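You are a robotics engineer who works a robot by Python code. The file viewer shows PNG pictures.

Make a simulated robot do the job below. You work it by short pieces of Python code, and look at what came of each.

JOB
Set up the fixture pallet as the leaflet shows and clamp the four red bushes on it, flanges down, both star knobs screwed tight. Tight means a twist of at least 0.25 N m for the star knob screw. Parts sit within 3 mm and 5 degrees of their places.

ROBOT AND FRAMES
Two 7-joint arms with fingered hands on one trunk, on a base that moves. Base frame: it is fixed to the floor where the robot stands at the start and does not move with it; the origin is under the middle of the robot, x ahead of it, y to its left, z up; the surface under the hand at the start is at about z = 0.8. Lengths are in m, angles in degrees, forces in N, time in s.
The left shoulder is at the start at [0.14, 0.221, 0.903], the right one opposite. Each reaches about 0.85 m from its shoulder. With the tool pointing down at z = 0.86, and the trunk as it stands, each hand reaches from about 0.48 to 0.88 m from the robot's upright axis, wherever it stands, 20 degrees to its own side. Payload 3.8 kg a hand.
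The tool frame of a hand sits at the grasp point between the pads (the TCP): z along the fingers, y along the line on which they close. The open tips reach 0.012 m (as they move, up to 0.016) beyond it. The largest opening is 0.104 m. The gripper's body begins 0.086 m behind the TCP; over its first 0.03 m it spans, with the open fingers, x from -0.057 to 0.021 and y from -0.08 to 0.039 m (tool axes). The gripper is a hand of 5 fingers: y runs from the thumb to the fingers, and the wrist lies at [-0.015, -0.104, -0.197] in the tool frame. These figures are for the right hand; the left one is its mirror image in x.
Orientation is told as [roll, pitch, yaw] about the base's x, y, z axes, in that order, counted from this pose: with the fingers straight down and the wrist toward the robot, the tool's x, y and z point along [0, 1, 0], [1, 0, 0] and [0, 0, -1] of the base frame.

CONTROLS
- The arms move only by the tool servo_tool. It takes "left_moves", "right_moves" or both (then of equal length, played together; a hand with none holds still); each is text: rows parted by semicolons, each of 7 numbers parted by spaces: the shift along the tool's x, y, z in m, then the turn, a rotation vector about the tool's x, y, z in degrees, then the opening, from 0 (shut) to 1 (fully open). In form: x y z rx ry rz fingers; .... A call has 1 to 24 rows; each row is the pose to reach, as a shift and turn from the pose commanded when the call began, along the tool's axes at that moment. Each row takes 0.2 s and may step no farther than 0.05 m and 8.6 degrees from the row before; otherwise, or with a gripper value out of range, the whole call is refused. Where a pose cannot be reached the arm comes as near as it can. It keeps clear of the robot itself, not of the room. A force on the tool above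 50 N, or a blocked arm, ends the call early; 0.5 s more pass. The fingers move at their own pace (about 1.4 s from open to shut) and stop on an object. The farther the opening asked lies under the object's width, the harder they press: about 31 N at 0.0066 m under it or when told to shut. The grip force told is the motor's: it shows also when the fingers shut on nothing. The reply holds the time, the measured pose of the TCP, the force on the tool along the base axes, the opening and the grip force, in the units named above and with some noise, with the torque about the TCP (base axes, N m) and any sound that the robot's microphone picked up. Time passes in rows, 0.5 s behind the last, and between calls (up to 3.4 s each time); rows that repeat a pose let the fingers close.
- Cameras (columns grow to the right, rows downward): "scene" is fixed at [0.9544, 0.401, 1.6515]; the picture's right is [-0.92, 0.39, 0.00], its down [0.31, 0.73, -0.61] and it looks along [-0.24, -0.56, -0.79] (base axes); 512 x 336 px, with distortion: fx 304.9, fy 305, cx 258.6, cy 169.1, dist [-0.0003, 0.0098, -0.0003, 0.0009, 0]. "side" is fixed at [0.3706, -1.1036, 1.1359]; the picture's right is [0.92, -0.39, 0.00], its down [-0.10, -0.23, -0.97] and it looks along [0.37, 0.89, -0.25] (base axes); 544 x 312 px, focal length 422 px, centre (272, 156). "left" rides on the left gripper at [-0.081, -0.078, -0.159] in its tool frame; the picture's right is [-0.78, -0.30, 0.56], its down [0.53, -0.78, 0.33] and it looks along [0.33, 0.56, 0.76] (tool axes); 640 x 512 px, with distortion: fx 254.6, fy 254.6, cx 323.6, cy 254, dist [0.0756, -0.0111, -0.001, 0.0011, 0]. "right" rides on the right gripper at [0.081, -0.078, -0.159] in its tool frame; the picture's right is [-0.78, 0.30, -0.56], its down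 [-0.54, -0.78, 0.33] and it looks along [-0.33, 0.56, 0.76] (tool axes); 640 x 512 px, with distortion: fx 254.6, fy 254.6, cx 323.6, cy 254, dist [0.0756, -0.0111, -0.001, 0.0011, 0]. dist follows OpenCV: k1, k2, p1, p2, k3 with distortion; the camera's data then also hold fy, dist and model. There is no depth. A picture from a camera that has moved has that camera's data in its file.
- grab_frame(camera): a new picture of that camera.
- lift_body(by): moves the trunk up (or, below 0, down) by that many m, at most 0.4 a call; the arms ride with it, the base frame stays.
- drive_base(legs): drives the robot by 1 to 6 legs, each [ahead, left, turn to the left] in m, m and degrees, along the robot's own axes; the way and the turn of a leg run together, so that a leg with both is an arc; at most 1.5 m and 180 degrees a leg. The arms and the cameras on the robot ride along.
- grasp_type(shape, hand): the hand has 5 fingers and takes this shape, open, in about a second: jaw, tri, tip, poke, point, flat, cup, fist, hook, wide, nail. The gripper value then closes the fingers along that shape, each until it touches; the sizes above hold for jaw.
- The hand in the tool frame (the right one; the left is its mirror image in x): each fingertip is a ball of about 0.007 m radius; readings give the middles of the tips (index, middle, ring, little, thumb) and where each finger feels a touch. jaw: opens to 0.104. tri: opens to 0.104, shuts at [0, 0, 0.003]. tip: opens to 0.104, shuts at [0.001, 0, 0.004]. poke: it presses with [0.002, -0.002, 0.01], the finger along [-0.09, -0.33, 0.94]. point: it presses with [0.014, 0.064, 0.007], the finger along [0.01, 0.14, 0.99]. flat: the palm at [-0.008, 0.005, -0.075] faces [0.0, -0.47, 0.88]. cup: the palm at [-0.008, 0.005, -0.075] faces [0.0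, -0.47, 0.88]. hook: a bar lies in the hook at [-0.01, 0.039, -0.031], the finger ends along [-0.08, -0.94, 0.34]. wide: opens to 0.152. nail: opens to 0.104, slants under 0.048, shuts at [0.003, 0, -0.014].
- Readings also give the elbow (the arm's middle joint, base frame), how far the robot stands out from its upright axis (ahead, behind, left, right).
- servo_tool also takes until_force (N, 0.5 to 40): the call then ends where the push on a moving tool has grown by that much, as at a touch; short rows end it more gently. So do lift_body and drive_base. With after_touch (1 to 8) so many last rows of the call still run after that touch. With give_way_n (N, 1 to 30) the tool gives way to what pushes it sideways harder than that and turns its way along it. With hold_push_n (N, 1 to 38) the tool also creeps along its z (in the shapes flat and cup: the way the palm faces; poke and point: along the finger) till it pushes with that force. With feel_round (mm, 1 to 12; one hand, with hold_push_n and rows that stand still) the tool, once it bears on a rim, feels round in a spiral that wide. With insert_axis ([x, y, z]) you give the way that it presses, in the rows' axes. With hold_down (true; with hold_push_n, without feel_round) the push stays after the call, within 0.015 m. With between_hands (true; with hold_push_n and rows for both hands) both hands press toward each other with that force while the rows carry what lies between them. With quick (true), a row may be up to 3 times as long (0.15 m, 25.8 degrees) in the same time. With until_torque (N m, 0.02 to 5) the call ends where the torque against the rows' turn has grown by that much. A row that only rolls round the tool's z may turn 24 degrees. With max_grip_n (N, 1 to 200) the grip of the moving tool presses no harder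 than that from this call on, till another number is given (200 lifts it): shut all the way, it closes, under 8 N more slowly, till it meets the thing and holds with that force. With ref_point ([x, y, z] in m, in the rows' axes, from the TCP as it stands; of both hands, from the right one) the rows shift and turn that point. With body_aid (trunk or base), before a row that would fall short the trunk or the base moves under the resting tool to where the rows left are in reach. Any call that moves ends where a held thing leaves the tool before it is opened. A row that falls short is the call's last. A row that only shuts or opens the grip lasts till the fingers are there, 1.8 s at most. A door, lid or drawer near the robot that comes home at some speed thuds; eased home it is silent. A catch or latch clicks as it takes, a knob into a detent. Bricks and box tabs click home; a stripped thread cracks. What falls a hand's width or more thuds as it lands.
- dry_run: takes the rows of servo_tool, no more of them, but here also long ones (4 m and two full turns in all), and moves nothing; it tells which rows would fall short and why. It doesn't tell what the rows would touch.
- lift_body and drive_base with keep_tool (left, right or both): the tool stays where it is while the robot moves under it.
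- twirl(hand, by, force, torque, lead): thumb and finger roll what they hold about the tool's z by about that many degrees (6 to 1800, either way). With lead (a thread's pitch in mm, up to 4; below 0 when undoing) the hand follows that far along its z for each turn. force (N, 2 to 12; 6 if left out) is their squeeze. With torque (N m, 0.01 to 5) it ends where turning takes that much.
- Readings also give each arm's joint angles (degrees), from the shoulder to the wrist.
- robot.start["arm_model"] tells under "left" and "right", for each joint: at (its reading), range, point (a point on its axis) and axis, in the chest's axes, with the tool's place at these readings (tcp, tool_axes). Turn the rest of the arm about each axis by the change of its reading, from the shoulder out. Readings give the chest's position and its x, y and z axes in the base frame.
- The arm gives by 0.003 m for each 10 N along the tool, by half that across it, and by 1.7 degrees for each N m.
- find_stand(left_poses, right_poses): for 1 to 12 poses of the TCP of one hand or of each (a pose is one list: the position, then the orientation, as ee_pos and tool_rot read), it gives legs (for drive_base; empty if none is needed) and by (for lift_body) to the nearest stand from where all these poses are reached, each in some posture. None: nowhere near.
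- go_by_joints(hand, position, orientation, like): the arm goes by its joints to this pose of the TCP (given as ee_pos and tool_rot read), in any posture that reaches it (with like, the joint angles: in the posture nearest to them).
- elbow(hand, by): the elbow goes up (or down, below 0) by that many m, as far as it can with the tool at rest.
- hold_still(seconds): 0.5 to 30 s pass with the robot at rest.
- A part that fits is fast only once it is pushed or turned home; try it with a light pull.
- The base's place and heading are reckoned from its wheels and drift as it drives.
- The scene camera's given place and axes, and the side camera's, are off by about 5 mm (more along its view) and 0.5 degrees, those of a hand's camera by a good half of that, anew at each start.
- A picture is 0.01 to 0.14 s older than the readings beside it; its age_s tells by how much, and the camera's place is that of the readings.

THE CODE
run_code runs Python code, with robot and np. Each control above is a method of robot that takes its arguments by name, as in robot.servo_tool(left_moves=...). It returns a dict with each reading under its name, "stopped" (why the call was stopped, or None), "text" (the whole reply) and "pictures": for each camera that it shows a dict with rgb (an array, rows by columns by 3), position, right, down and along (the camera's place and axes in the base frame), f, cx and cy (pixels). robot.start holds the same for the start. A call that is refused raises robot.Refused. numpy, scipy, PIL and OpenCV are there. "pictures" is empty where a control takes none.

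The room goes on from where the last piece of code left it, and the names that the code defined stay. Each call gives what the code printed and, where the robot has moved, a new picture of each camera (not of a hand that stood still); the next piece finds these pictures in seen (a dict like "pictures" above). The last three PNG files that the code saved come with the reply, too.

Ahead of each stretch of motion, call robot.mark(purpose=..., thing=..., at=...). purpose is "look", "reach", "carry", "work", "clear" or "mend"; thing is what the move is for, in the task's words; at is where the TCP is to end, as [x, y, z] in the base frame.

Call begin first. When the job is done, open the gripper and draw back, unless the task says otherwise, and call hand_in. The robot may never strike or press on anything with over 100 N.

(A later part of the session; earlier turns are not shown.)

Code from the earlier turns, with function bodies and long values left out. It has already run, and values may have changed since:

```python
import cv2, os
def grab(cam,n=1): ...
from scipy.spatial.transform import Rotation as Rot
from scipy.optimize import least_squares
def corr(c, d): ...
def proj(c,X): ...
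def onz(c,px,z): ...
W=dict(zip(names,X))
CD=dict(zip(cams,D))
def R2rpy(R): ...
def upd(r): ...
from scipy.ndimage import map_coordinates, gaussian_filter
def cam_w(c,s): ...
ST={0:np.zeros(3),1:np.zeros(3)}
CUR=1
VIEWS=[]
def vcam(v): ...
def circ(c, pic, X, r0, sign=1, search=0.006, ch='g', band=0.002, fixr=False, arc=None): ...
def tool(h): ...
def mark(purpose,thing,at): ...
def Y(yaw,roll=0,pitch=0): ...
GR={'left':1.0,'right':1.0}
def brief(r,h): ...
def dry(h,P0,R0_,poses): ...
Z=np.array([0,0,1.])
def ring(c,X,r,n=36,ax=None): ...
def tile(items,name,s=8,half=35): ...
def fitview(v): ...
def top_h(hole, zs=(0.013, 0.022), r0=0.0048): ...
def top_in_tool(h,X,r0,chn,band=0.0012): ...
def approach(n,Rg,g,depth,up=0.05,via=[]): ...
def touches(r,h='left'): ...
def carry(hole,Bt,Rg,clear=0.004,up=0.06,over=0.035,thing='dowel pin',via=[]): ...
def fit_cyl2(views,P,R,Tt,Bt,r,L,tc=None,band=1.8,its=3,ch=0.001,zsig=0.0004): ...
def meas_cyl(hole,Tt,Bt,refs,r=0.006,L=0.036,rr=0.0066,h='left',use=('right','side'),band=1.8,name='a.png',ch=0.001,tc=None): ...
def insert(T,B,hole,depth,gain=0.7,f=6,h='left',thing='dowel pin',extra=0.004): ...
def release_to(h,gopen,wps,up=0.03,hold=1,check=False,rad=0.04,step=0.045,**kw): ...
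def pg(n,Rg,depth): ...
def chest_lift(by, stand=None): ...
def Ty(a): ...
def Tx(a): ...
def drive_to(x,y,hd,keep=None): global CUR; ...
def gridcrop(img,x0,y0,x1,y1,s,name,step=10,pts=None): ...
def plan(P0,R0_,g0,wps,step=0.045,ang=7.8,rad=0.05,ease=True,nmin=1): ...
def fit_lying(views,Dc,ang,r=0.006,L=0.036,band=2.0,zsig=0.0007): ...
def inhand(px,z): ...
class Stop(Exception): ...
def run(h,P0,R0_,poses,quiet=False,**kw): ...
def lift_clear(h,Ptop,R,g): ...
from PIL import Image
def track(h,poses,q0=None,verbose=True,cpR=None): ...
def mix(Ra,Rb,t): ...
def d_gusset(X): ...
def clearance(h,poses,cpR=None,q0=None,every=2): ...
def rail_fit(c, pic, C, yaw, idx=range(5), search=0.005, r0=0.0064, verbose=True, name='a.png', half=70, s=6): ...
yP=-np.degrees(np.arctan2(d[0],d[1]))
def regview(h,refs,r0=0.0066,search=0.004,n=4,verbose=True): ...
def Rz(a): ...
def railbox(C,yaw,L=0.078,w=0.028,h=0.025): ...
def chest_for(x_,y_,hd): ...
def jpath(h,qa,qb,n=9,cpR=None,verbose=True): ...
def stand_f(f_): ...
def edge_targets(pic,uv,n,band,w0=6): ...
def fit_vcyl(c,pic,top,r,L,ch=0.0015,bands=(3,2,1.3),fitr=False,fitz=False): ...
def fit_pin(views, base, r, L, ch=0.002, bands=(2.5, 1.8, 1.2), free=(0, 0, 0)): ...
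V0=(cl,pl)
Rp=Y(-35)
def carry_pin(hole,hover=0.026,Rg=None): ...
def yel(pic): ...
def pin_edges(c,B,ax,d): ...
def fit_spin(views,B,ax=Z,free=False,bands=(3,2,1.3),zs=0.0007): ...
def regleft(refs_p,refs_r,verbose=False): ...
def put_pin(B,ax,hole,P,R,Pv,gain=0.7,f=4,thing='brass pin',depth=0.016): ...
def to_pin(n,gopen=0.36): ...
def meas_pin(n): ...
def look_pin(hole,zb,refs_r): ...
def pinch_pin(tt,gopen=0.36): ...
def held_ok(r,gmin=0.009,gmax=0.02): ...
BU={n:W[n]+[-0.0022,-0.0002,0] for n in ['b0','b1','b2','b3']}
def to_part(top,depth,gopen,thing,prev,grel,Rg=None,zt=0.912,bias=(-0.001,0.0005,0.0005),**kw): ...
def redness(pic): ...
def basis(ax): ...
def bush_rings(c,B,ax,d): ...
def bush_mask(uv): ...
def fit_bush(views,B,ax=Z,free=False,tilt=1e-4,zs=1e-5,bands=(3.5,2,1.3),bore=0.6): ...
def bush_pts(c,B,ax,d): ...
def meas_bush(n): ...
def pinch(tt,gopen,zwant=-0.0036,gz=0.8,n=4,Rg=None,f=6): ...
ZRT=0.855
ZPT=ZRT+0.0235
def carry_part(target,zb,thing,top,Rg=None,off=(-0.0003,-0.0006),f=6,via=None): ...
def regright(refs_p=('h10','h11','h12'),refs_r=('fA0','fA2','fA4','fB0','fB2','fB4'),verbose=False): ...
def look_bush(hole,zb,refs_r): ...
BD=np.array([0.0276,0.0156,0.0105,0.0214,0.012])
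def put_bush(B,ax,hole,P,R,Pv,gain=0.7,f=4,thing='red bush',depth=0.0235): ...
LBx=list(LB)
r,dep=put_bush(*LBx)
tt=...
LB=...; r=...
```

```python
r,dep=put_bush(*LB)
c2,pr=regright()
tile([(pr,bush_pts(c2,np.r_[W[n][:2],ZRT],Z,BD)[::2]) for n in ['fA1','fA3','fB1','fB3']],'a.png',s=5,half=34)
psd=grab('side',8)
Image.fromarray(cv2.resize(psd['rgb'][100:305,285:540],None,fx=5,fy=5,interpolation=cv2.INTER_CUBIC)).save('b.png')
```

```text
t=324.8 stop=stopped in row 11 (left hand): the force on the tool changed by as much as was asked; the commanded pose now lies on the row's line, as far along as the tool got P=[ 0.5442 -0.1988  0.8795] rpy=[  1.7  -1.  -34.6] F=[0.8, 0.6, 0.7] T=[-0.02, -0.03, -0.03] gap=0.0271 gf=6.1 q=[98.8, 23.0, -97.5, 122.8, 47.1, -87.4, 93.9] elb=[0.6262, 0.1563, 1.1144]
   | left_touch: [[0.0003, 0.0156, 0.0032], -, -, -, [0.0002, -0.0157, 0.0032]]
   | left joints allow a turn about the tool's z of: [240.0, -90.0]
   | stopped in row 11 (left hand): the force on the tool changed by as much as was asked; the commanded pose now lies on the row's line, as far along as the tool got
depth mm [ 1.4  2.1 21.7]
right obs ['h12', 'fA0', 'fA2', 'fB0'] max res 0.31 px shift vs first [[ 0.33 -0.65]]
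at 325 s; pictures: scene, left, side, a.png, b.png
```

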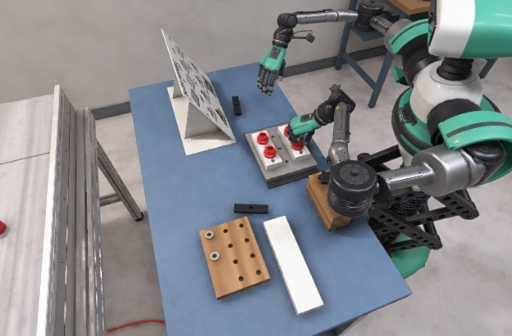

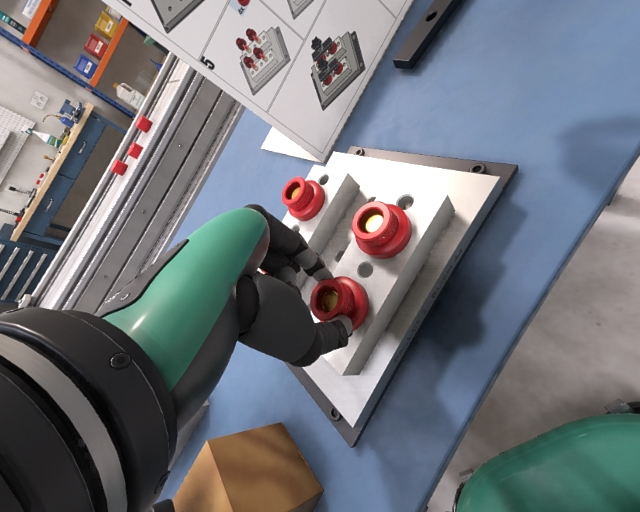

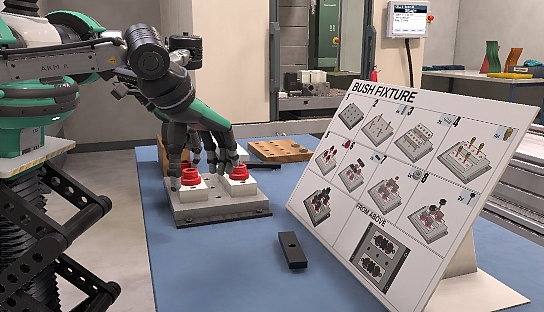

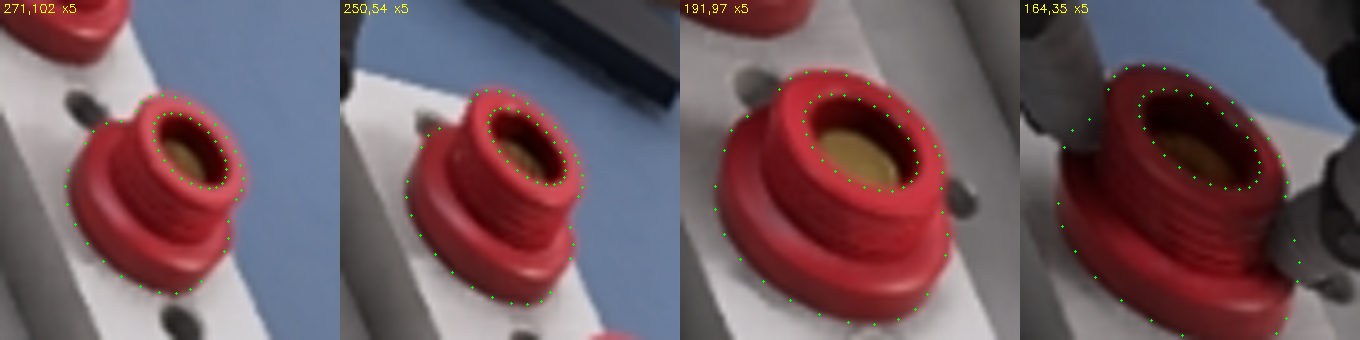

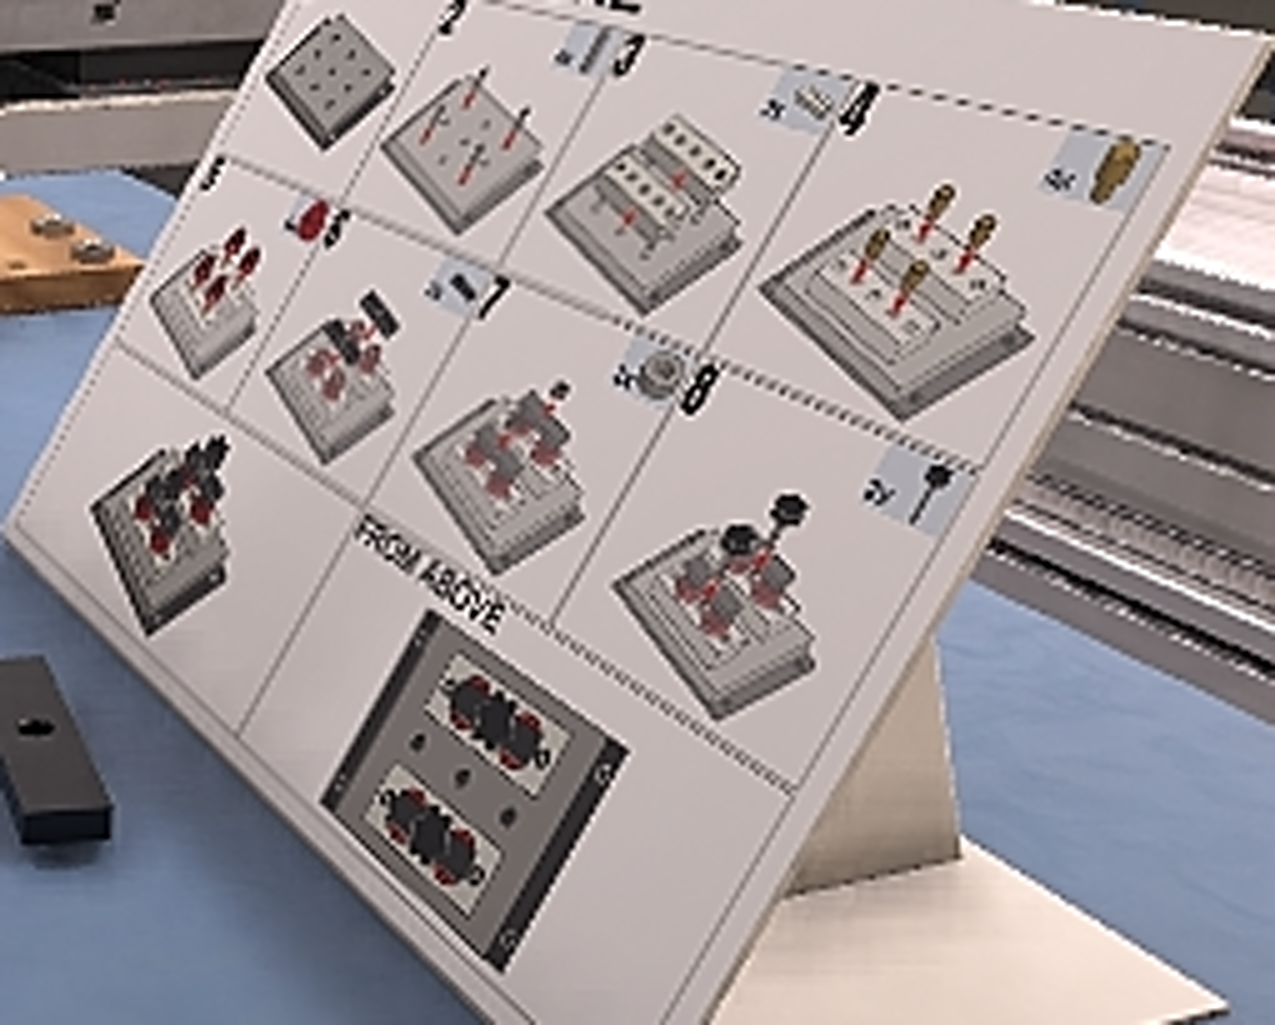

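```python
c0,p0_=V0
cs_=[np.ravel(onz(c0,np.array(uv,float),0.816)) for uv in [(480,256.5),(448.5,278),(607,434.5),(529,327)]]
print(np.round(cs_,4)); u_=cs_[1]-cs_[2]; print('len',np.linalg.norm(u_),'wid',np.linalg.norm(cs_[0]-cs_[1]),'axis',np.degrees(np.arctan2(u_[1],u_[0])))
print('tray corner',np.round(onz(c0,np.array((467,338.)),0.824),4),'board corner',np.round(onz(c0,np.array((513,436.)),0.827),4))
angA=np.degrees(np.arctan2(u_[1],u_[0])); CbA=cs_[3].copy()
RbA=Y(angA-90); PhA=CbA+Z*0.035+RbA@[-0.005,0.001,0]
P,R=tool('left')
wps=[(P*[1,1,0]+Z*0.917,R,0.5),(np.array([0.70,-0.11,0.915]),mix(R,RbA,0.6),0.5),(PhA+Z*0.03+[-0.01,-0.005,0],RbA,0.5),(PhA,RbA,0.5)]
poses=[(P,R,0.46),(P+Z*0.002,R,0.49)]+plan(P+Z*0.002,R,0.49,wps,rad=0.03)
print(dry('left',P,R,poses+[(PhA-Z*0.035,RbA,0.4)])[:150]); o=clearance('left',poses,every=3)
```

```text
[[ 0.823  -0.0885  0.816 ]
 [ 0.8355 -0.0646  0.816 ]
 [ 0.7387 -0.0183  0.816 ]
 [ 0.7815 -0.0536  0.816 ]]
len 0.10724861114485856 wid 0.026983433094119793 axis -25.56045212360657
tray corner [[ 0.8065 -0.0291  0.824 ]] board corner [[0.7684 0.0076 0.827 ]]
every row is in reach
left fingertips at the last pose, as now bent (base frame): [[0.768, -0.067, 0.811], [0.785, -0.05, 0.873], [0.801, -0.055, 0.88
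0 [ 0.544 -0.199  0.88 ] [ 99  23 -97 123  47 -87  94] e 0.000 leaf hand 0.242 arm 0.421 gus 0.341 zmin 0.949 wr [ 0.46 -0.13  1.08] el [0.63 0.15 1.11]
3 [ 0.568 -0.185  0.917] [102  30 -94 125  53 -83  83] e 0.000 leaf hand 0.248 arm 0.426 gus 0.332 zmin 0.986 wr [ 0.49 -0.11  1.11] el [0.63 0.19 1.13]
6 [ 0.637 -0.146  0.916] [101  49 -93 121  64 -59  43] e 0.000 leaf hand 0.230 arm 0.400 gus 0.314 zmin 0.986 wr [ 0.6  -0.05  1.11] el [0.62 0.28 1.13]
9 [ 0.704 -0.106  0.911] [ 97  55 -89 107  93 -53 -10] e 0.000 leaf hand 0.222 arm 0.388 gus 0.309 zmin 0.981 wr [ 0.71 -0.    1.11] el [0.61 0.31 1.11]
12 [ 0.749 -0.071  0.89 ] [ 90  52 -83  87 113 -65 -53] e 0.000 leaf hand 0.229 arm 0.386 gus 0.318 zmin 0.960 wr [0.8  0.02 1.09] el [0.61 0.3  1.09]
15 [ 0.775 -0.053  0.855] [ 87  48 -82  76 117 -71 -69] e 0.000 leaf hand 0.239 arm 0.390 gus 0.330 zmin 0.925 wr [0.83 0.03 1.05] el [0.62 0.28 1.08]
16 [ 0.777 -0.052  0.851] [ 87  48 -82  75 117 -70 -70] e 0.000 leaf hand 0.240 arm 0.391 gus 0.330 zmin 0.921 wr [0.84 0.04 1.05] el [0.62 0.28 1.08]
at 325 s; pictures: scene, side
```

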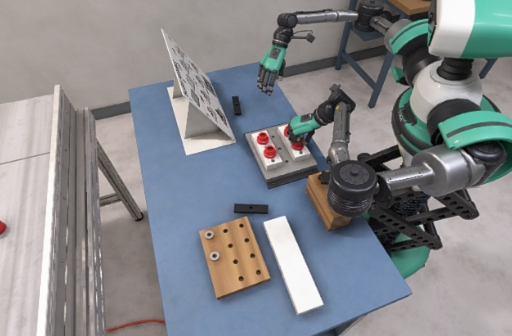

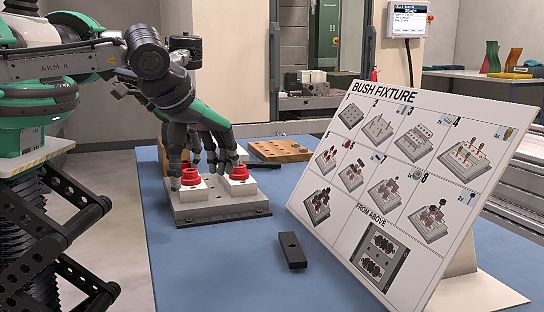

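```python
mark('clear','red bush',P*[1,1,0]+Z*0.917)
mark('reach','clamp bar',PhA-Z*0.035)
r=run('left',P,R,poses)
P,R=tool('left')
if P[2]>0.846:
    r=upd(robot.grasp_type(shape='tri',hand='left')); GR['left']=1.0; brief(r,'left'); print(r['left_fingertips'])
```

```text
t=329.7 stop=None P=[ 0.776  -0.0521  0.8504] rpy=[   0.1   -0.3 -115.8] F=[0.5, -0.4, 0.2] T=[0.02, 0.02, -0.01] gap=0.0517 gf=0.0 q=[88.2, 48.5, -84.8, 75.9, 118.3, -69.3, -70.5] elb=[0.6154, 0.2872, 1.0815]
   | left joints allow a turn about the tool's z of: [110.0, -220.0]
t=330.6 stop=None P=[ 0.7758 -0.0518  0.8504] rpy=[   0.1   -0.2 -115.7] F=[0.1, 0.7, 0.8] T=[0.01, 0.0, 0.0] gap=0.1007 gf=0.0 q=[88.2, 48.6, -84.9, 76.0, 118.2, -69.2, -70.4] elb=[0.6163, 0.285, 1.082]
[[-0.0081, 0.0571, 0.0027], [0.0087, 0.0538, 0.0042], [0.0246, -0.0073, -0.0546], [0.0355, -0.0091, -0.0617], [0.0, -0.059, 0.003]]
at 331 s; pictures: scene, left, side
```

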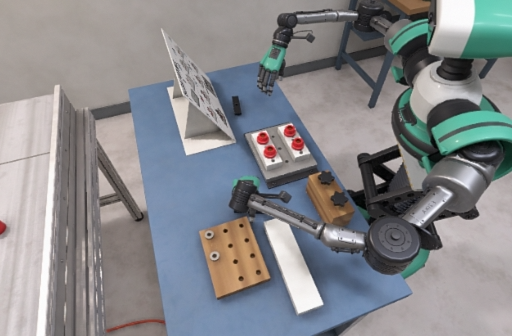

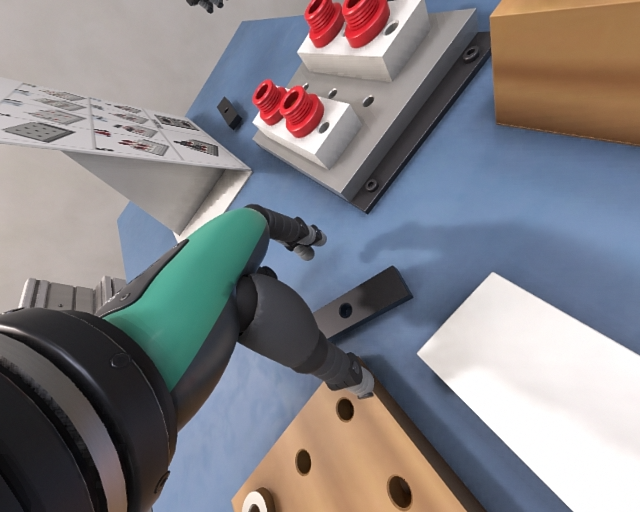

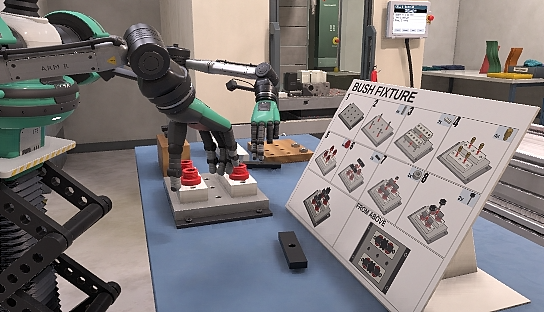

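```python
def bar_outline(C,ang,L=0.0537,w=0.0135,h=0.011,n=12):
    u=Rz(ang)@[1,0,0]; v=Rz(ang)@[0,1,0]; c_=[C+a*L*u+b*w*v for a,b in[(-1,-1),(-1,1),(1,1),(1,-1)]]; pts=[]
    for k in range(4):
        for t in np.linspace(0,1,n if k%2 else 4,endpoint=False):
            X=c_[k]+(c_[(k+1)%4]-c_[k])*t; pts+=[X,X-Z*h]
    return np.array(pts)
def gamma(pic,g=0.5):
    q=dict(pic); q['rgb']=(255*(pic['rgb']/255.)**g).astype(np.uint8); return q
P,R=tool('left'); pl=grab('left',8); cl=cam_w(corr(pl,CD['left']),ST[CUR])
o=circ(cl,pl,CbA,0.0068,1,search=0.004); print(o)
tile([(gamma(pl),np.vstack([proj(cl,bar_outline(CbA,angA)),ring(cl,CbA,0.0068)[::2]]))],'a.png',s=7,half=75)
```

```text
(array([ 0.7815, -0.0539,  0.816 ]), np.float64(0.006599727352230876), np.float64(0.05642685049629184), np.float64(1.0))
at 331 s; pictures: a.png
```

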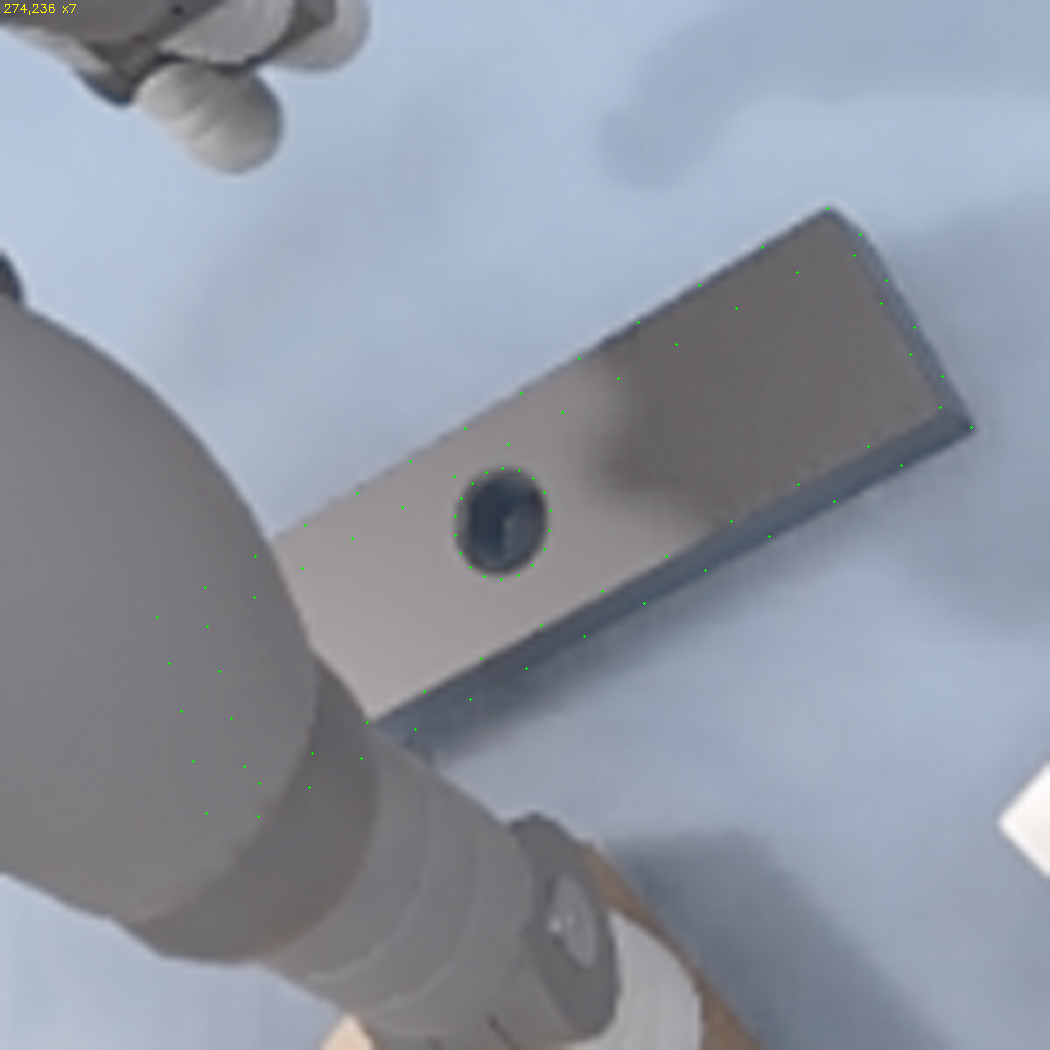

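```python
CbA=o[0]; PgA=np.r_[CbA[:2],0.8152]+RbA@[-0.003,0.0015,0]
mark('reach','clamp bar',PgA)
poses=[(PgA+Z*z,RbA,g) for z,g in [(0.033,0.8),(0.031,0.62),(0.028,0.48),(0.024,0.42),(0.017,0.41),(0.010,0.41),(0.004,0.41),(0.001,0.41),(0,0.41)]]
r=run('left',P,R,poses,max_grip_n=12)
P,R=tool('left'); pl=grab('left',5); cl=cam_w(corr(pl,CD['left']),ST[CUR])
o=circ(cl,pl,CbA,0.0066,1,search=0.004); print('hole in tool',np.round(R.T@(o[0]-P)*1000,1),o[1:],r['left_fingertips'])
```

```text
t=332.7 stop=None P=[ 0.7803 -0.0548  0.8143] rpy=[   0.1   -0.1 -115.7] F=[-0.5, -0.3, -0.4] T=[-0.03, -0.01, 0.01] gap=0.0422 gf=0.1 q=[85.9, 46.3, -87.0, 72.4, 119.0, -66.3, -74.0] elb=[0.6152, 0.2755, 1.0674]
   | left joints allow a turn about the tool's z of: [100.0, -230.0]
hole in tool [ 0.6 -3.7 -1.7] (np.float64(0.005884077035501984), np.float64(0.29810945897126945), np.float64(0.9375)) [[-0.009, 0.0273, 0.0036], [0.0091, 0.0275, 0.0038], [0.0246, -0.0073, -0.0546], [0.0354, -0.0077, -0.0628], [0.0003, -0.0295, 0.0033]]
at 333 s; pictures: scene, left, side
```

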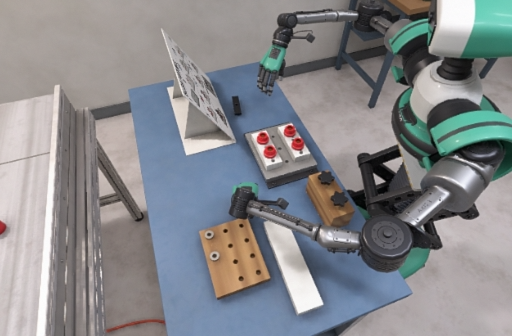

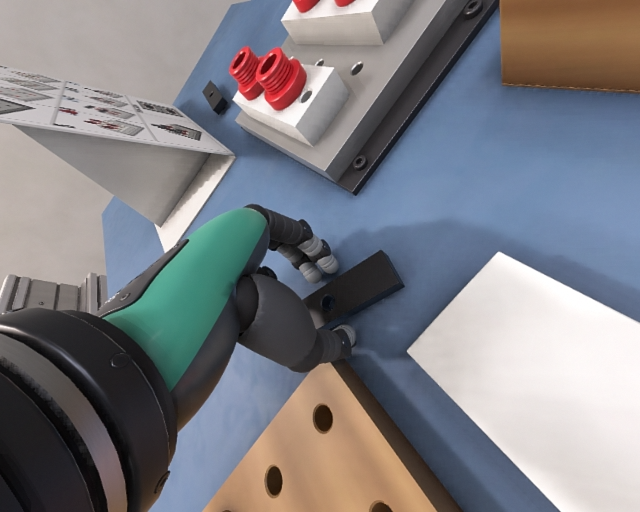

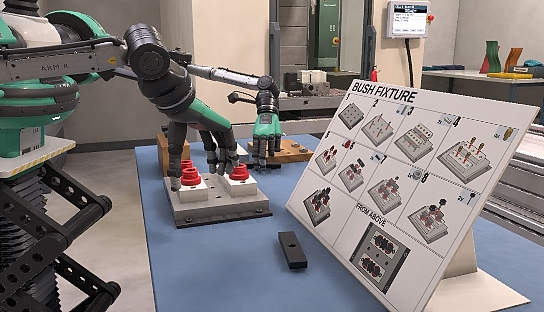

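```python
r=run('left',P,R,[(P,R,0.0)]*6,max_grip_n=12); print(r['left_fingertips'])
P,R=tool('left'); pl=grab('left',8); cl=cam_w(corr(pl,CD['left']),ST[CUR])
tile([(gamma(pl),np.vstack([proj(cl,bar_outline(CbA,angA)),ring(cl,CbA,0.0068)[::2]]))],'a.png',s=7,half=75)
```

```text
t=335.1 stop=None P=[ 0.7803 -0.0549  0.8144] rpy=[   0.1   -0.1 -115.6] F=[1.1, 0.2, 0.5] T=[0.03, 0.0, 0.0] gap=0.0221 gf=12.2 q=[85.9, 46.3, -87.0, 72.5, 118.9, -66.3, -73.9] elb=[0.6152, 0.2755, 1.0674]
   | left_mean force: [-0.14, -0.14, 0.15]
   | left_touch: [[-0.0085, 0.0101, 0.004], [0.0096, 0.0097, 0.0049], -, -, [0.0003, -0.018, 0.0033]]
   | right_mean force: [0.14, 0.04, -0.06]
   | left joints allow a turn about the tool's z of: [100.0, -230.0]
[[-0.01, 0.0139, 0.0036], [0.0074, 0.015, 0.0043], [0.0248, -0.0069, -0.0624], [0.0362, -0.0072, -0.0697], [0.0, -0.0229, 0.0028]]
at 335 s; pictures: scene, left, side, a.png
```

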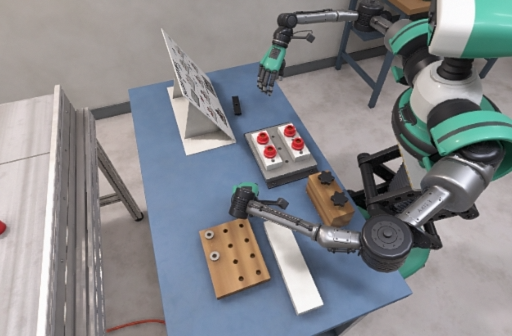

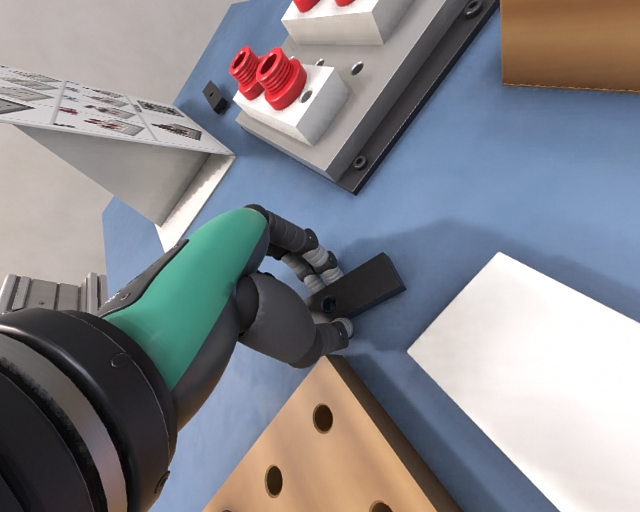

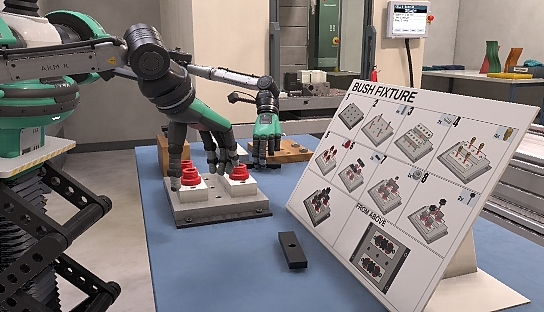

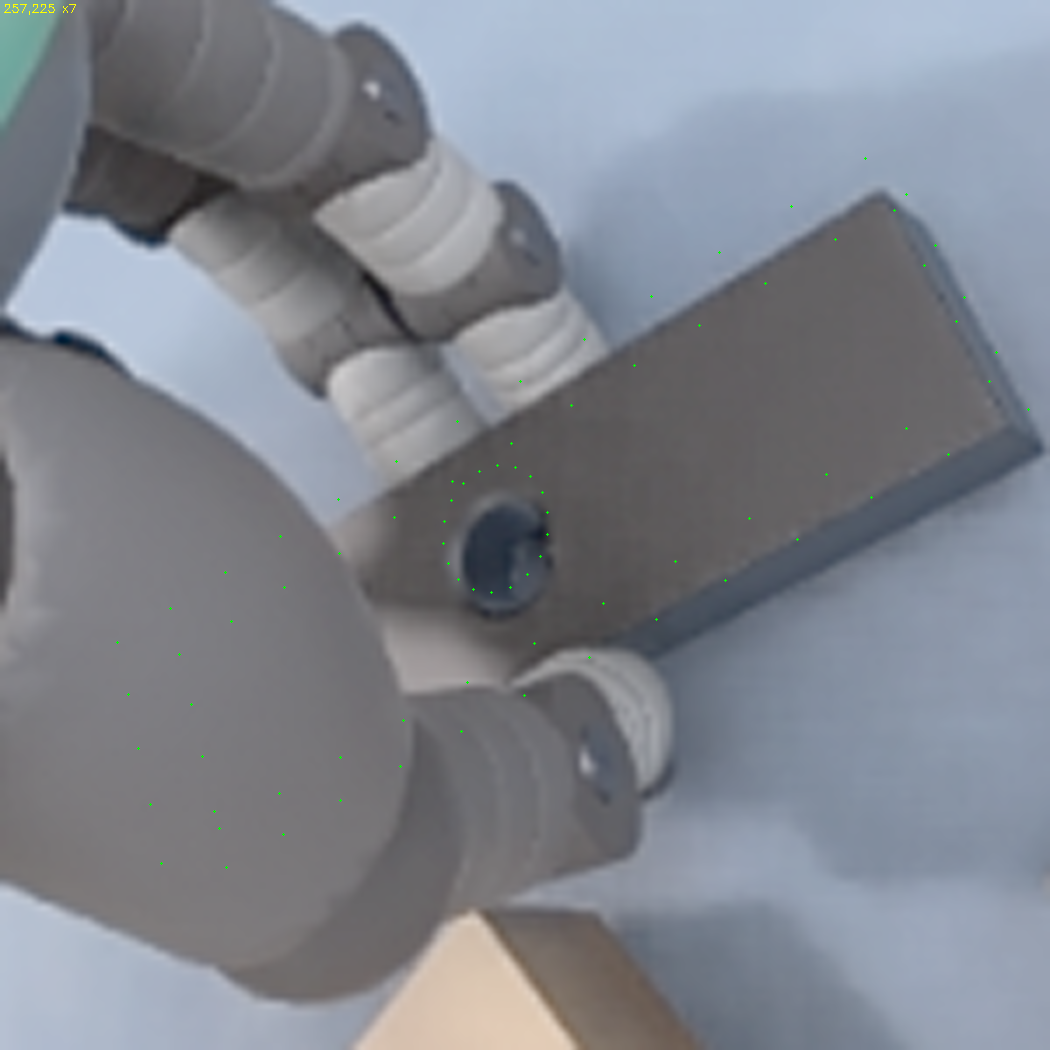

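```python
BL,BW_,BH=0.0538,0.0137,0.0115
def bar_edges(c,C,Rb):
    # silhouette edges of the box; Rb columns: along, across, up; C centre of the top face
    cam=Rb.T@(c['position']-C); lo=np.array([-BL,-BW_,-BH]); hi=np.array([BL,BW_,0]); pts=[];out=[]
    vis=lambda k,s:(cam[k]>hi[k]) if s>0 else (cam[k]<lo[k])
    for k in range(3):
        a,b=[j for j in range(3) if j!=k]
        for sa in(-1,1):
            for sb in(-1,1):
                if vis(a,sa)!=vis(b,sb):
                    for t in np.linspace(0.08,0.92,[22,6,2][k]):
                        X=np.zeros(3); X[k]=lo[k]+t*(hi[k]-lo[k]); X[a]=hi[a] if sa>0 else lo[a]; X[b]=hi[b] if sb>0 else lo[b]; pts.append(X); d=np.zeros(3); d[k]=1e-4; out.append(X+d)
    nb=len(pts)
    for th in np.linspace(0,2*np.pi,16,endpoint=False):
        pts.append(np.array([np.cos(th),np.sin(th),0])*0.0066); out.append(np.array([np.cos(th+.01),np.sin(th+.01),0])*0.0066)
    uv=proj(c,C+np.array(pts)@Rb.T); t=proj(c,C+np.array(out)@Rb.T)-uv; n=np.c_[t[:,1],-t[:,0]]; n/=np.linalg.norm(n,axis=1,keepdims=True)
    n*=np.sign((n*(uv-proj(c,C-Rb[:,2]*BH/2*0))).sum(1))[:,None]
    return uv,n,np.arange(len(uv))>=nb
def fit_bar(views,C,Rb,zs=1e-5,tilt=1e-4,bands=(5,3,2,1.3),hole=0.5):
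    x=np.zeros(6); mk=lambda y:(C+y[:3],Rot.from_rotvec(y[3:]).as_matrix()@Rb)
    for band in bands:
        tg=[]
        for c,pic in views:
            uv,n,ih=bar_edges(c,*mk(x)); o=np.arange(-band,band+.01,0.1); Q=uv[:,None]+n[:,None]*o[None,:,None]
            I=np.sqrt(np.clip(np.stack([map_coordinates(pic['f32'][...,k],[Q[...,1],Q[...,0]],order=3,prefilter=False,mode='nearest') for k in range(3)],-1),1,None))*16
            G=np.gradient(I,axis=1)*10; g=np.linalg.norm(G,axis=2)*(G.sum(2)>0); k=g.argmax(1); w=g.max(1); ok=(k>0)&(k<len(o)-1)&(w>8)
            tg.append((uv+n*o[k][:,None],n,np.clip(w/30,0,1)*ok*np.where(ih,hole,1)))
        def f_(y):
            e=[]
            for (c,_),(q,n,w) in zip(views,tg):
                uv=bar_edges(c,*mk(y))[0]
                e.append(w*((uv-q)*n).sum(1) if len(uv)==len(q) else np.zeros(len(q)))
            e=np.concatenate(e); e=np.sign(e)*0.3*np.sqrt(np.log1p((e/0.3)**2))
            return np.r_[e,y/np.r_[0.006,0.006,zs,tilt,tilt,0.1]*0.4]
        s=least_squares(f_,x,x_scale=[1e-3]*3+[0.02]*3); x=s.x
    return mk(x)+(np.median(abs(s.fun[:-6])),)
Cb,Rb,med=fit_bar([(cl,pl)],CbA+R@[0,-0.003,0],Rz(angA)); print(np.round(Cb,4),np.round(Rot.from_matrix(Rb).as_euler('xyz',degrees=True),1),med)
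Cbt=R.T@(Cb-P); Rbt=R.T@Rb; print(np.round(Cbt*1000,1))
tile([(gamma(pl),bar_edges(cl,Cb,Rb)[0])],'a.png',s=6,half=75)
ZBT=ZRT+0.0276   # top of the bushes
Rbar=Rz(90+yP); RtA=Rbar@Rbt.T; PtA=np.r_[W['fB2'][:2],ZBT+BH+0.0045+0.006]-RtA@Cbt; print(R2rpy(RtA),PtA)
wps=[(np.r_[P[:2],0.88],R,0),(np.array([0.70,-0.12,0.922]),mix(R,RtA,0.45),0),(np.array([0.57,-0.215,0.925]),RtA,0),(PtA+Z*0.015,RtA,0),(PtA,RtA,0)]
poses=[(P+Z*z,R,0) for z in (0.002,0.007,0.016)]+plan(P+Z*0.016,R,0,wps,rad=0.03,step=0.04)
print(len(poses),dry('left',P,R,poses)[:120]); o_=clearance('left',poses,every=3)
```

```text
[ 0.7831 -0.0513  0.816 ] [ -0.    0.  -26.9] 0.02423837815516123
[ 0.9 -4.4 -1.6]
[ 0.112  -0.0791 -2.2932] [ 0.5473 -0.2324  0.903 ]
23 every row is in reach
left fingertips at the last pose, as now bent (base frame): [[0.56, -0.239, 0.899], [0.562, -0.222
0 [ 0.78  -0.055  0.816] [ 86  46 -87  72 119 -67 -74] e 0.000 leaf hand 0.238 arm 0.387 gus 0.329 zmin 0.886 wr [0.84 0.03 1.01] el [0.62 0.27 1.07]
3 [ 0.78  -0.055  0.85 ] [ 89  47 -86  74 119 -69 -71] e 0.000 leaf hand 0.237 arm 0.388 gus 0.327 zmin 0.920 wr [0.84 0.03 1.05] el [0.62 0.28 1.08]
6 [ 0.751 -0.079  0.895] [ 95  54 -88  92 110 -58 -41] e 0.000 leaf hand 0.229 arm 0.389 gus 0.317 zmin 0.965 wr [0.78 0.02 1.09] el [0.61 0.3  1.11]
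9 [ 0.716 -0.107  0.913] [100  55 -93 107  87 -51   4] e 0.000 leaf hand 0.229 arm 0.389 gus 0.315 zmin 0.983 wr [ 0.7  -0.    1.11] el [0.61 0.31 1.12]
12 [ 0.675 -0.138  0.923] [102  49 -93 117  64 -62  49] e 0.000 leaf hand 0.219 arm 0.390 gus 0.301 zmin 0.993 wr [ 0.62 -0.05  1.12] el [0.62 0.28 1.13]
15 [ 0.629 -0.172  0.924] [103  35 -93 119  55 -82  84] e 0.000 leaf hand 0.216 arm 0.393 gus 0.295 zmin 0.994 wr [ 0.55 -0.11  1.12] el [0.63 0.21 1.14]
18 [ 0.583 -0.206  0.924] [ 102   17  -92  111   58 -102  111] e 0.000 leaf hand 0.225 arm 0.404 gus 0.302 zmin 0.994 wr [ 0.48 -0.18  1.12] el [0.62 0.12 1.13]
21 [ 0.547 -0.232  0.907] [ 100    7  -93  106   58 -106  119] e 0.000 leaf hand 0.231 arm 0.410 gus 0.312 zmin 0.977 wr [ 0.44 -0.21  1.1 ] el [0.6  0.07 1.12]
22 [ 0.547 -0.232  0.903] [ 100    7  -94  105   57 -106  119] e 0.000 leaf hand 0.229 arm 0.409 gus 0.312 zmin 0.973 wr [ 0.44 -0.21  1.1 ] el [0.6  0.07 1.12]
at 335 s; pictures: scene, side, a.png
```

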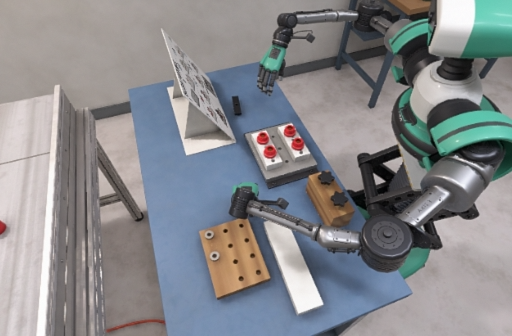

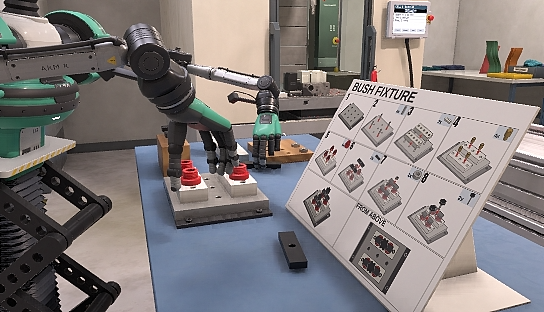

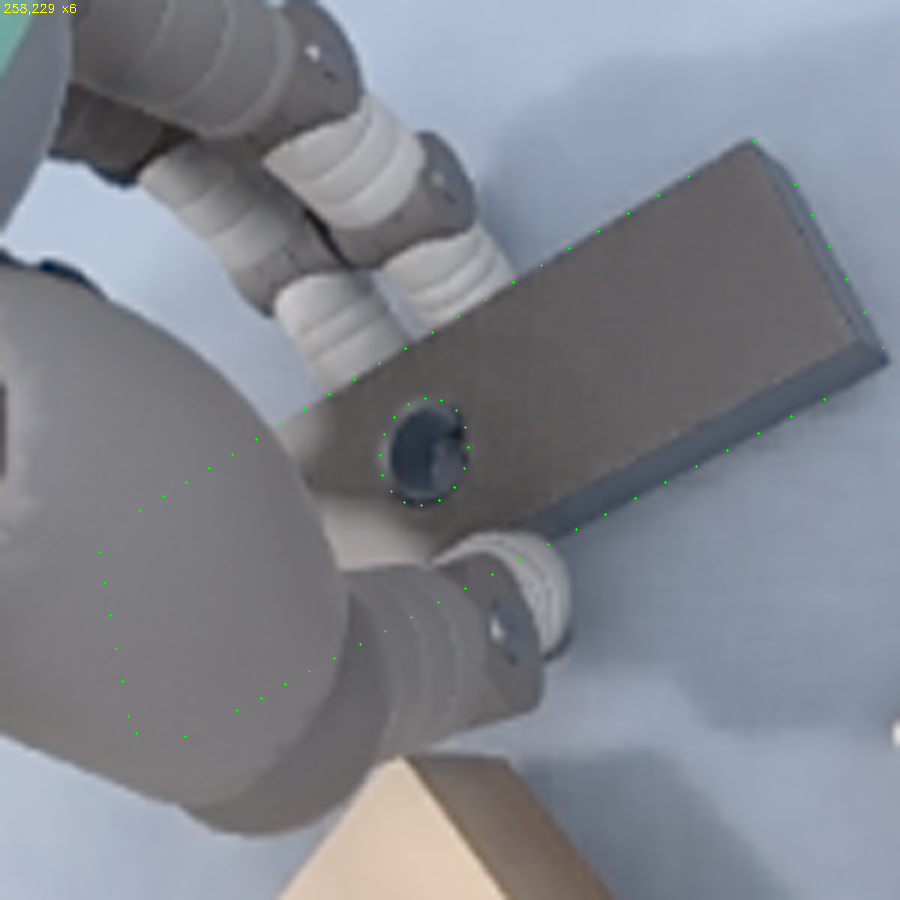

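```python
mark('carry','clamp bar',PtA)
r=run('left',P,R,poses,max_grip_n=12); print(r['left_fingertips'])
cl,pl,P,R,Pv,Rv=regleft(['h12'],['fA0','fB0','fB4'],verbose=True); c2,pr=regright()
Cb,Rb,med=fit_bar([(cl,pl),(c2,pr)],Pv+Rv@Cbt,Rv@Rbt,zs=0.002,tilt=0.05); print(np.round((Cb-np.r_[W['fB2'][:2],ZBT])*1000,1),np.round(Rot.from_matrix(Rz(-90-yP)@Rb).as_euler('xyz',degrees=True),1),med,'tool',np.round(Rv.T@(Cb-Pv)*1000,1))
tile([(gamma(p),bar_edges(c,Cb,Rb)[0]) for c,p in [(cl,pl),(c2,pr)]],'a.png',s=5,half=75)
```

```text
t=340.1 stop=None P=[ 0.5453 -0.2339  0.9038] rpy=[ 0.3 -0.2 -2.2] F=[0.6, 0.0, -2.2] T=[0.01, 0.01, 0.0] gap=0.0211 gf=12.2 q=[102.9, 6.3, -95.7, 105.5, 60.1, -104.1, 120.3] elb=[0.6038, 0.0723, 1.1348]
   | left_touch: [[-0.0088, 0.0102, 0.0043], [0.009, 0.01, 0.0035], -, -, [-0.0008, -0.0182, 0.0034]]
   | left joints allow a turn about the tool's z of: [260.0, -70.0]
[[-0.01, 0.0139, 0.0036], [0.0083, 0.015, 0.0036], [0.0246, -0.0037, -0.0651], [0.037, -0.0053, -0.071], [0.0, -0.0229, 0.0028]]
left h12 [-0.61 -0.73] r 6.81 med 0.05 ok 1.00 True
left fA0 [-0.91 -0.38] r 6.27 med 0.14 ok 1.00 True
left fB0 [ 0.05 -0.99] r 7.07 med 0.17 ok 1.00 False
left fB4 [-0.18  2.9 ] r 6.22 med 0.55 ok 0.83 False
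obs ['h12', 'fA0'] max res px 0.17 dP [0.4 0.5 0.4] dR [ 0.04 -0.04  0.  ]
right obs ['fA0', 'fA2', 'fB0'] max res 0.4 px shift vs first [[ 0.22 -0.75]]
[-1.6 -1.  23.3] [ 1.2  1.4 -0.2] 0.045217931859355534 tool [ 1.1 -4.4 -1.7]
at 340 s; pictures: scene, left, side, a.png
```

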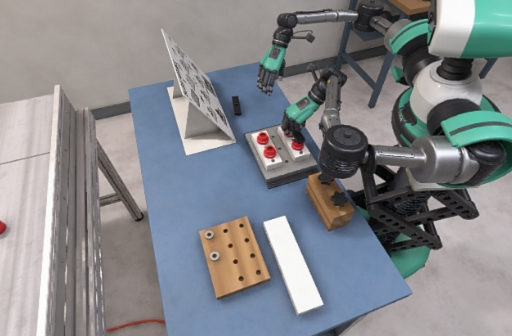

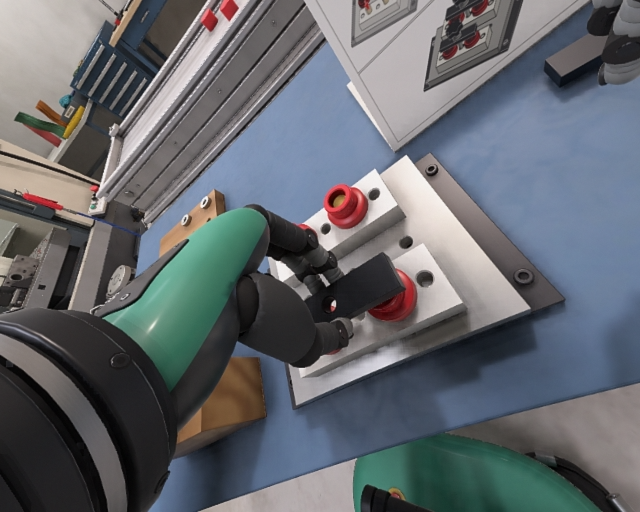

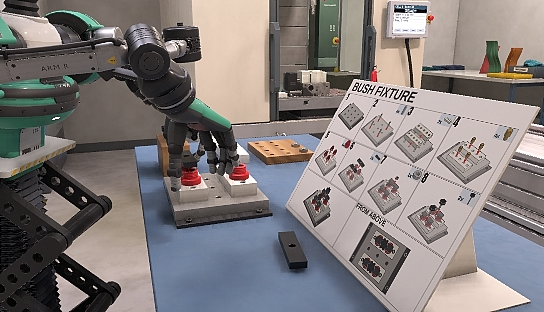

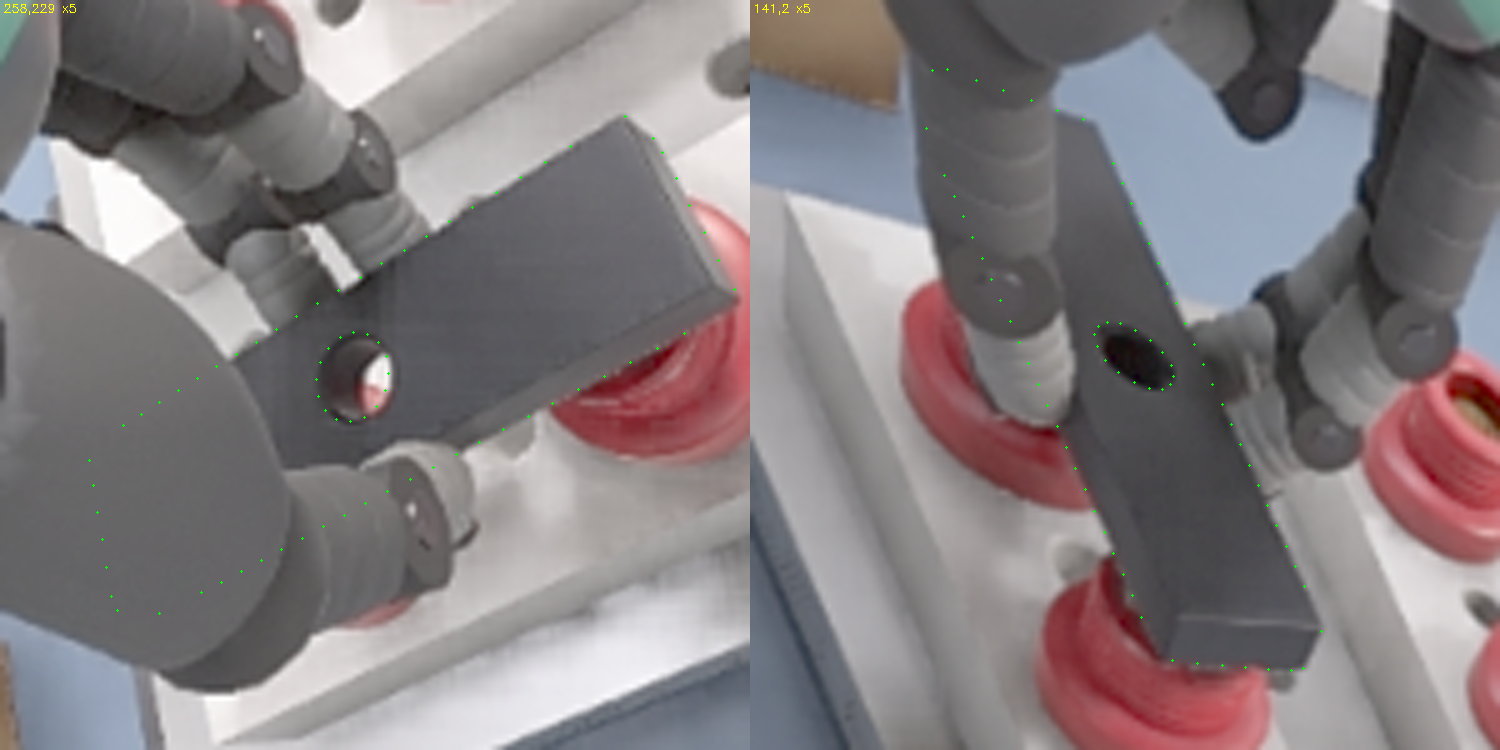

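```python
def put_bar(h,Cb,Rb,hole,P,R,Pv,gain=0.7,f=6):
    Rw=Rz(90+yP); 
    if Rb[:,0]@Rw[:,0]<0: Rw=Rz(180)@Rw
    rv=Rot.from_matrix(Rw@Rb.T).as_rotvec()*[gain,gain,1]; dR=Rot.from_rotvec(rv).as_matrix()
    tgt=np.r_[hole[:2],ZBT+BH]; Pn=(P-Pv)+tgt+dR@(Pv-Cb); Rn=dR@R; z0=Cb[2]-tgt[2]
    mark('work','clamp bar',Pn)
    zs=[max(z0-0.003,0.007),0.0065,0.0045,0.003,0.0015,0,-0.002,-0.004]
    r=run(h,P,R,[(Pn+Z*z,Rn,0) for z in zs],until_force=f)
    P2,R2=tool(h); print('left to go mm',np.round((P2-Pn)*1000,1)); return r
r=put_bar('left',Cb,Rb,W['fB2'],P,R,Pv)
cl,pl,P,R,Pv,Rv=regleft(['h12'],['fA0','fB0']); c2,pr=regright()
Cb,Rb,med=fit_bar([(cl,pl),(c2,pr)],Pv+Rv@Cbt,Rv@Rbt,zs=0.002,tilt=0.05); print(np.round((Cb-np.r_[W['fB2'][:2],ZBT])*1000,1),np.round(Rot.from_matrix(Rz(-90-yP)@Rb).as_euler('xyz',degrees=True),1),med,'tool',np.round(Rv.T@(Cb-Pv)*1000,1))
tile([(gamma(p),bar_edges(c,Cb,Rb)[0]) for c,p in [(cl,pl),(c2,pr)]],'a.png',s=5,half=75)
psd=grab('side',6); tile([(gamma(psd,0.6),proj(vcam(VIEWS[1]),np.r_[W['fB2'][:2],ZBT]))],'b.png',s=16,half=24)
```

```text
t=342.3 stop=stopped in row 8 (left hand): the force on the tool changed by as much as was asked; the commanded pose now lies on the row's line, as far along as the tool got P=[ 0.5463 -0.2319  0.8925] rpy=[ 1.2 -0.5 -2.2] F=[-0.6, 0.0, -1.5] T=[0.0, 0.02, -0.01] gap=0.0219 gf=11.8 q=[103.1, 5.8, -97.5, 105.0, 60.2, -103.4, 120.6] elb=[0.601, 0.0702, 1.1332]
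   | left_touch: [[-0.0088, 0.0108, 0.0041], [0.0096, 0.0097, 0.0037], -, -, [-0.0002, -0.0181, 0.0027]]
   | left joints allow a turn about the tool's z of: [260.0, -70.0]
   | stopped in row 8 (left hand): the force on the tool changed by as much as was asked; the commanded pose now lies on the row's line, as far along as the tool got
left to go mm [-0.6  1.   0.4]
obs ['h12', 'fA0', 'fB0'] max res px 0.3 dP [1.  0.3 0.7] dR [ 0.01 -0.07 -0.05]
right obs ['h12', 'fA0', 'fB0'] max res 0.26 px shift vs first [[ 0.09 -0.93]]
[-0.2  0.8 13.2] [ 1.4  0.4 -0.4] 0.09451502244387558 tool [ 1.  -4.6 -2.5]
at 342 s; pictures: scene, left, side, a.png, b.png
```

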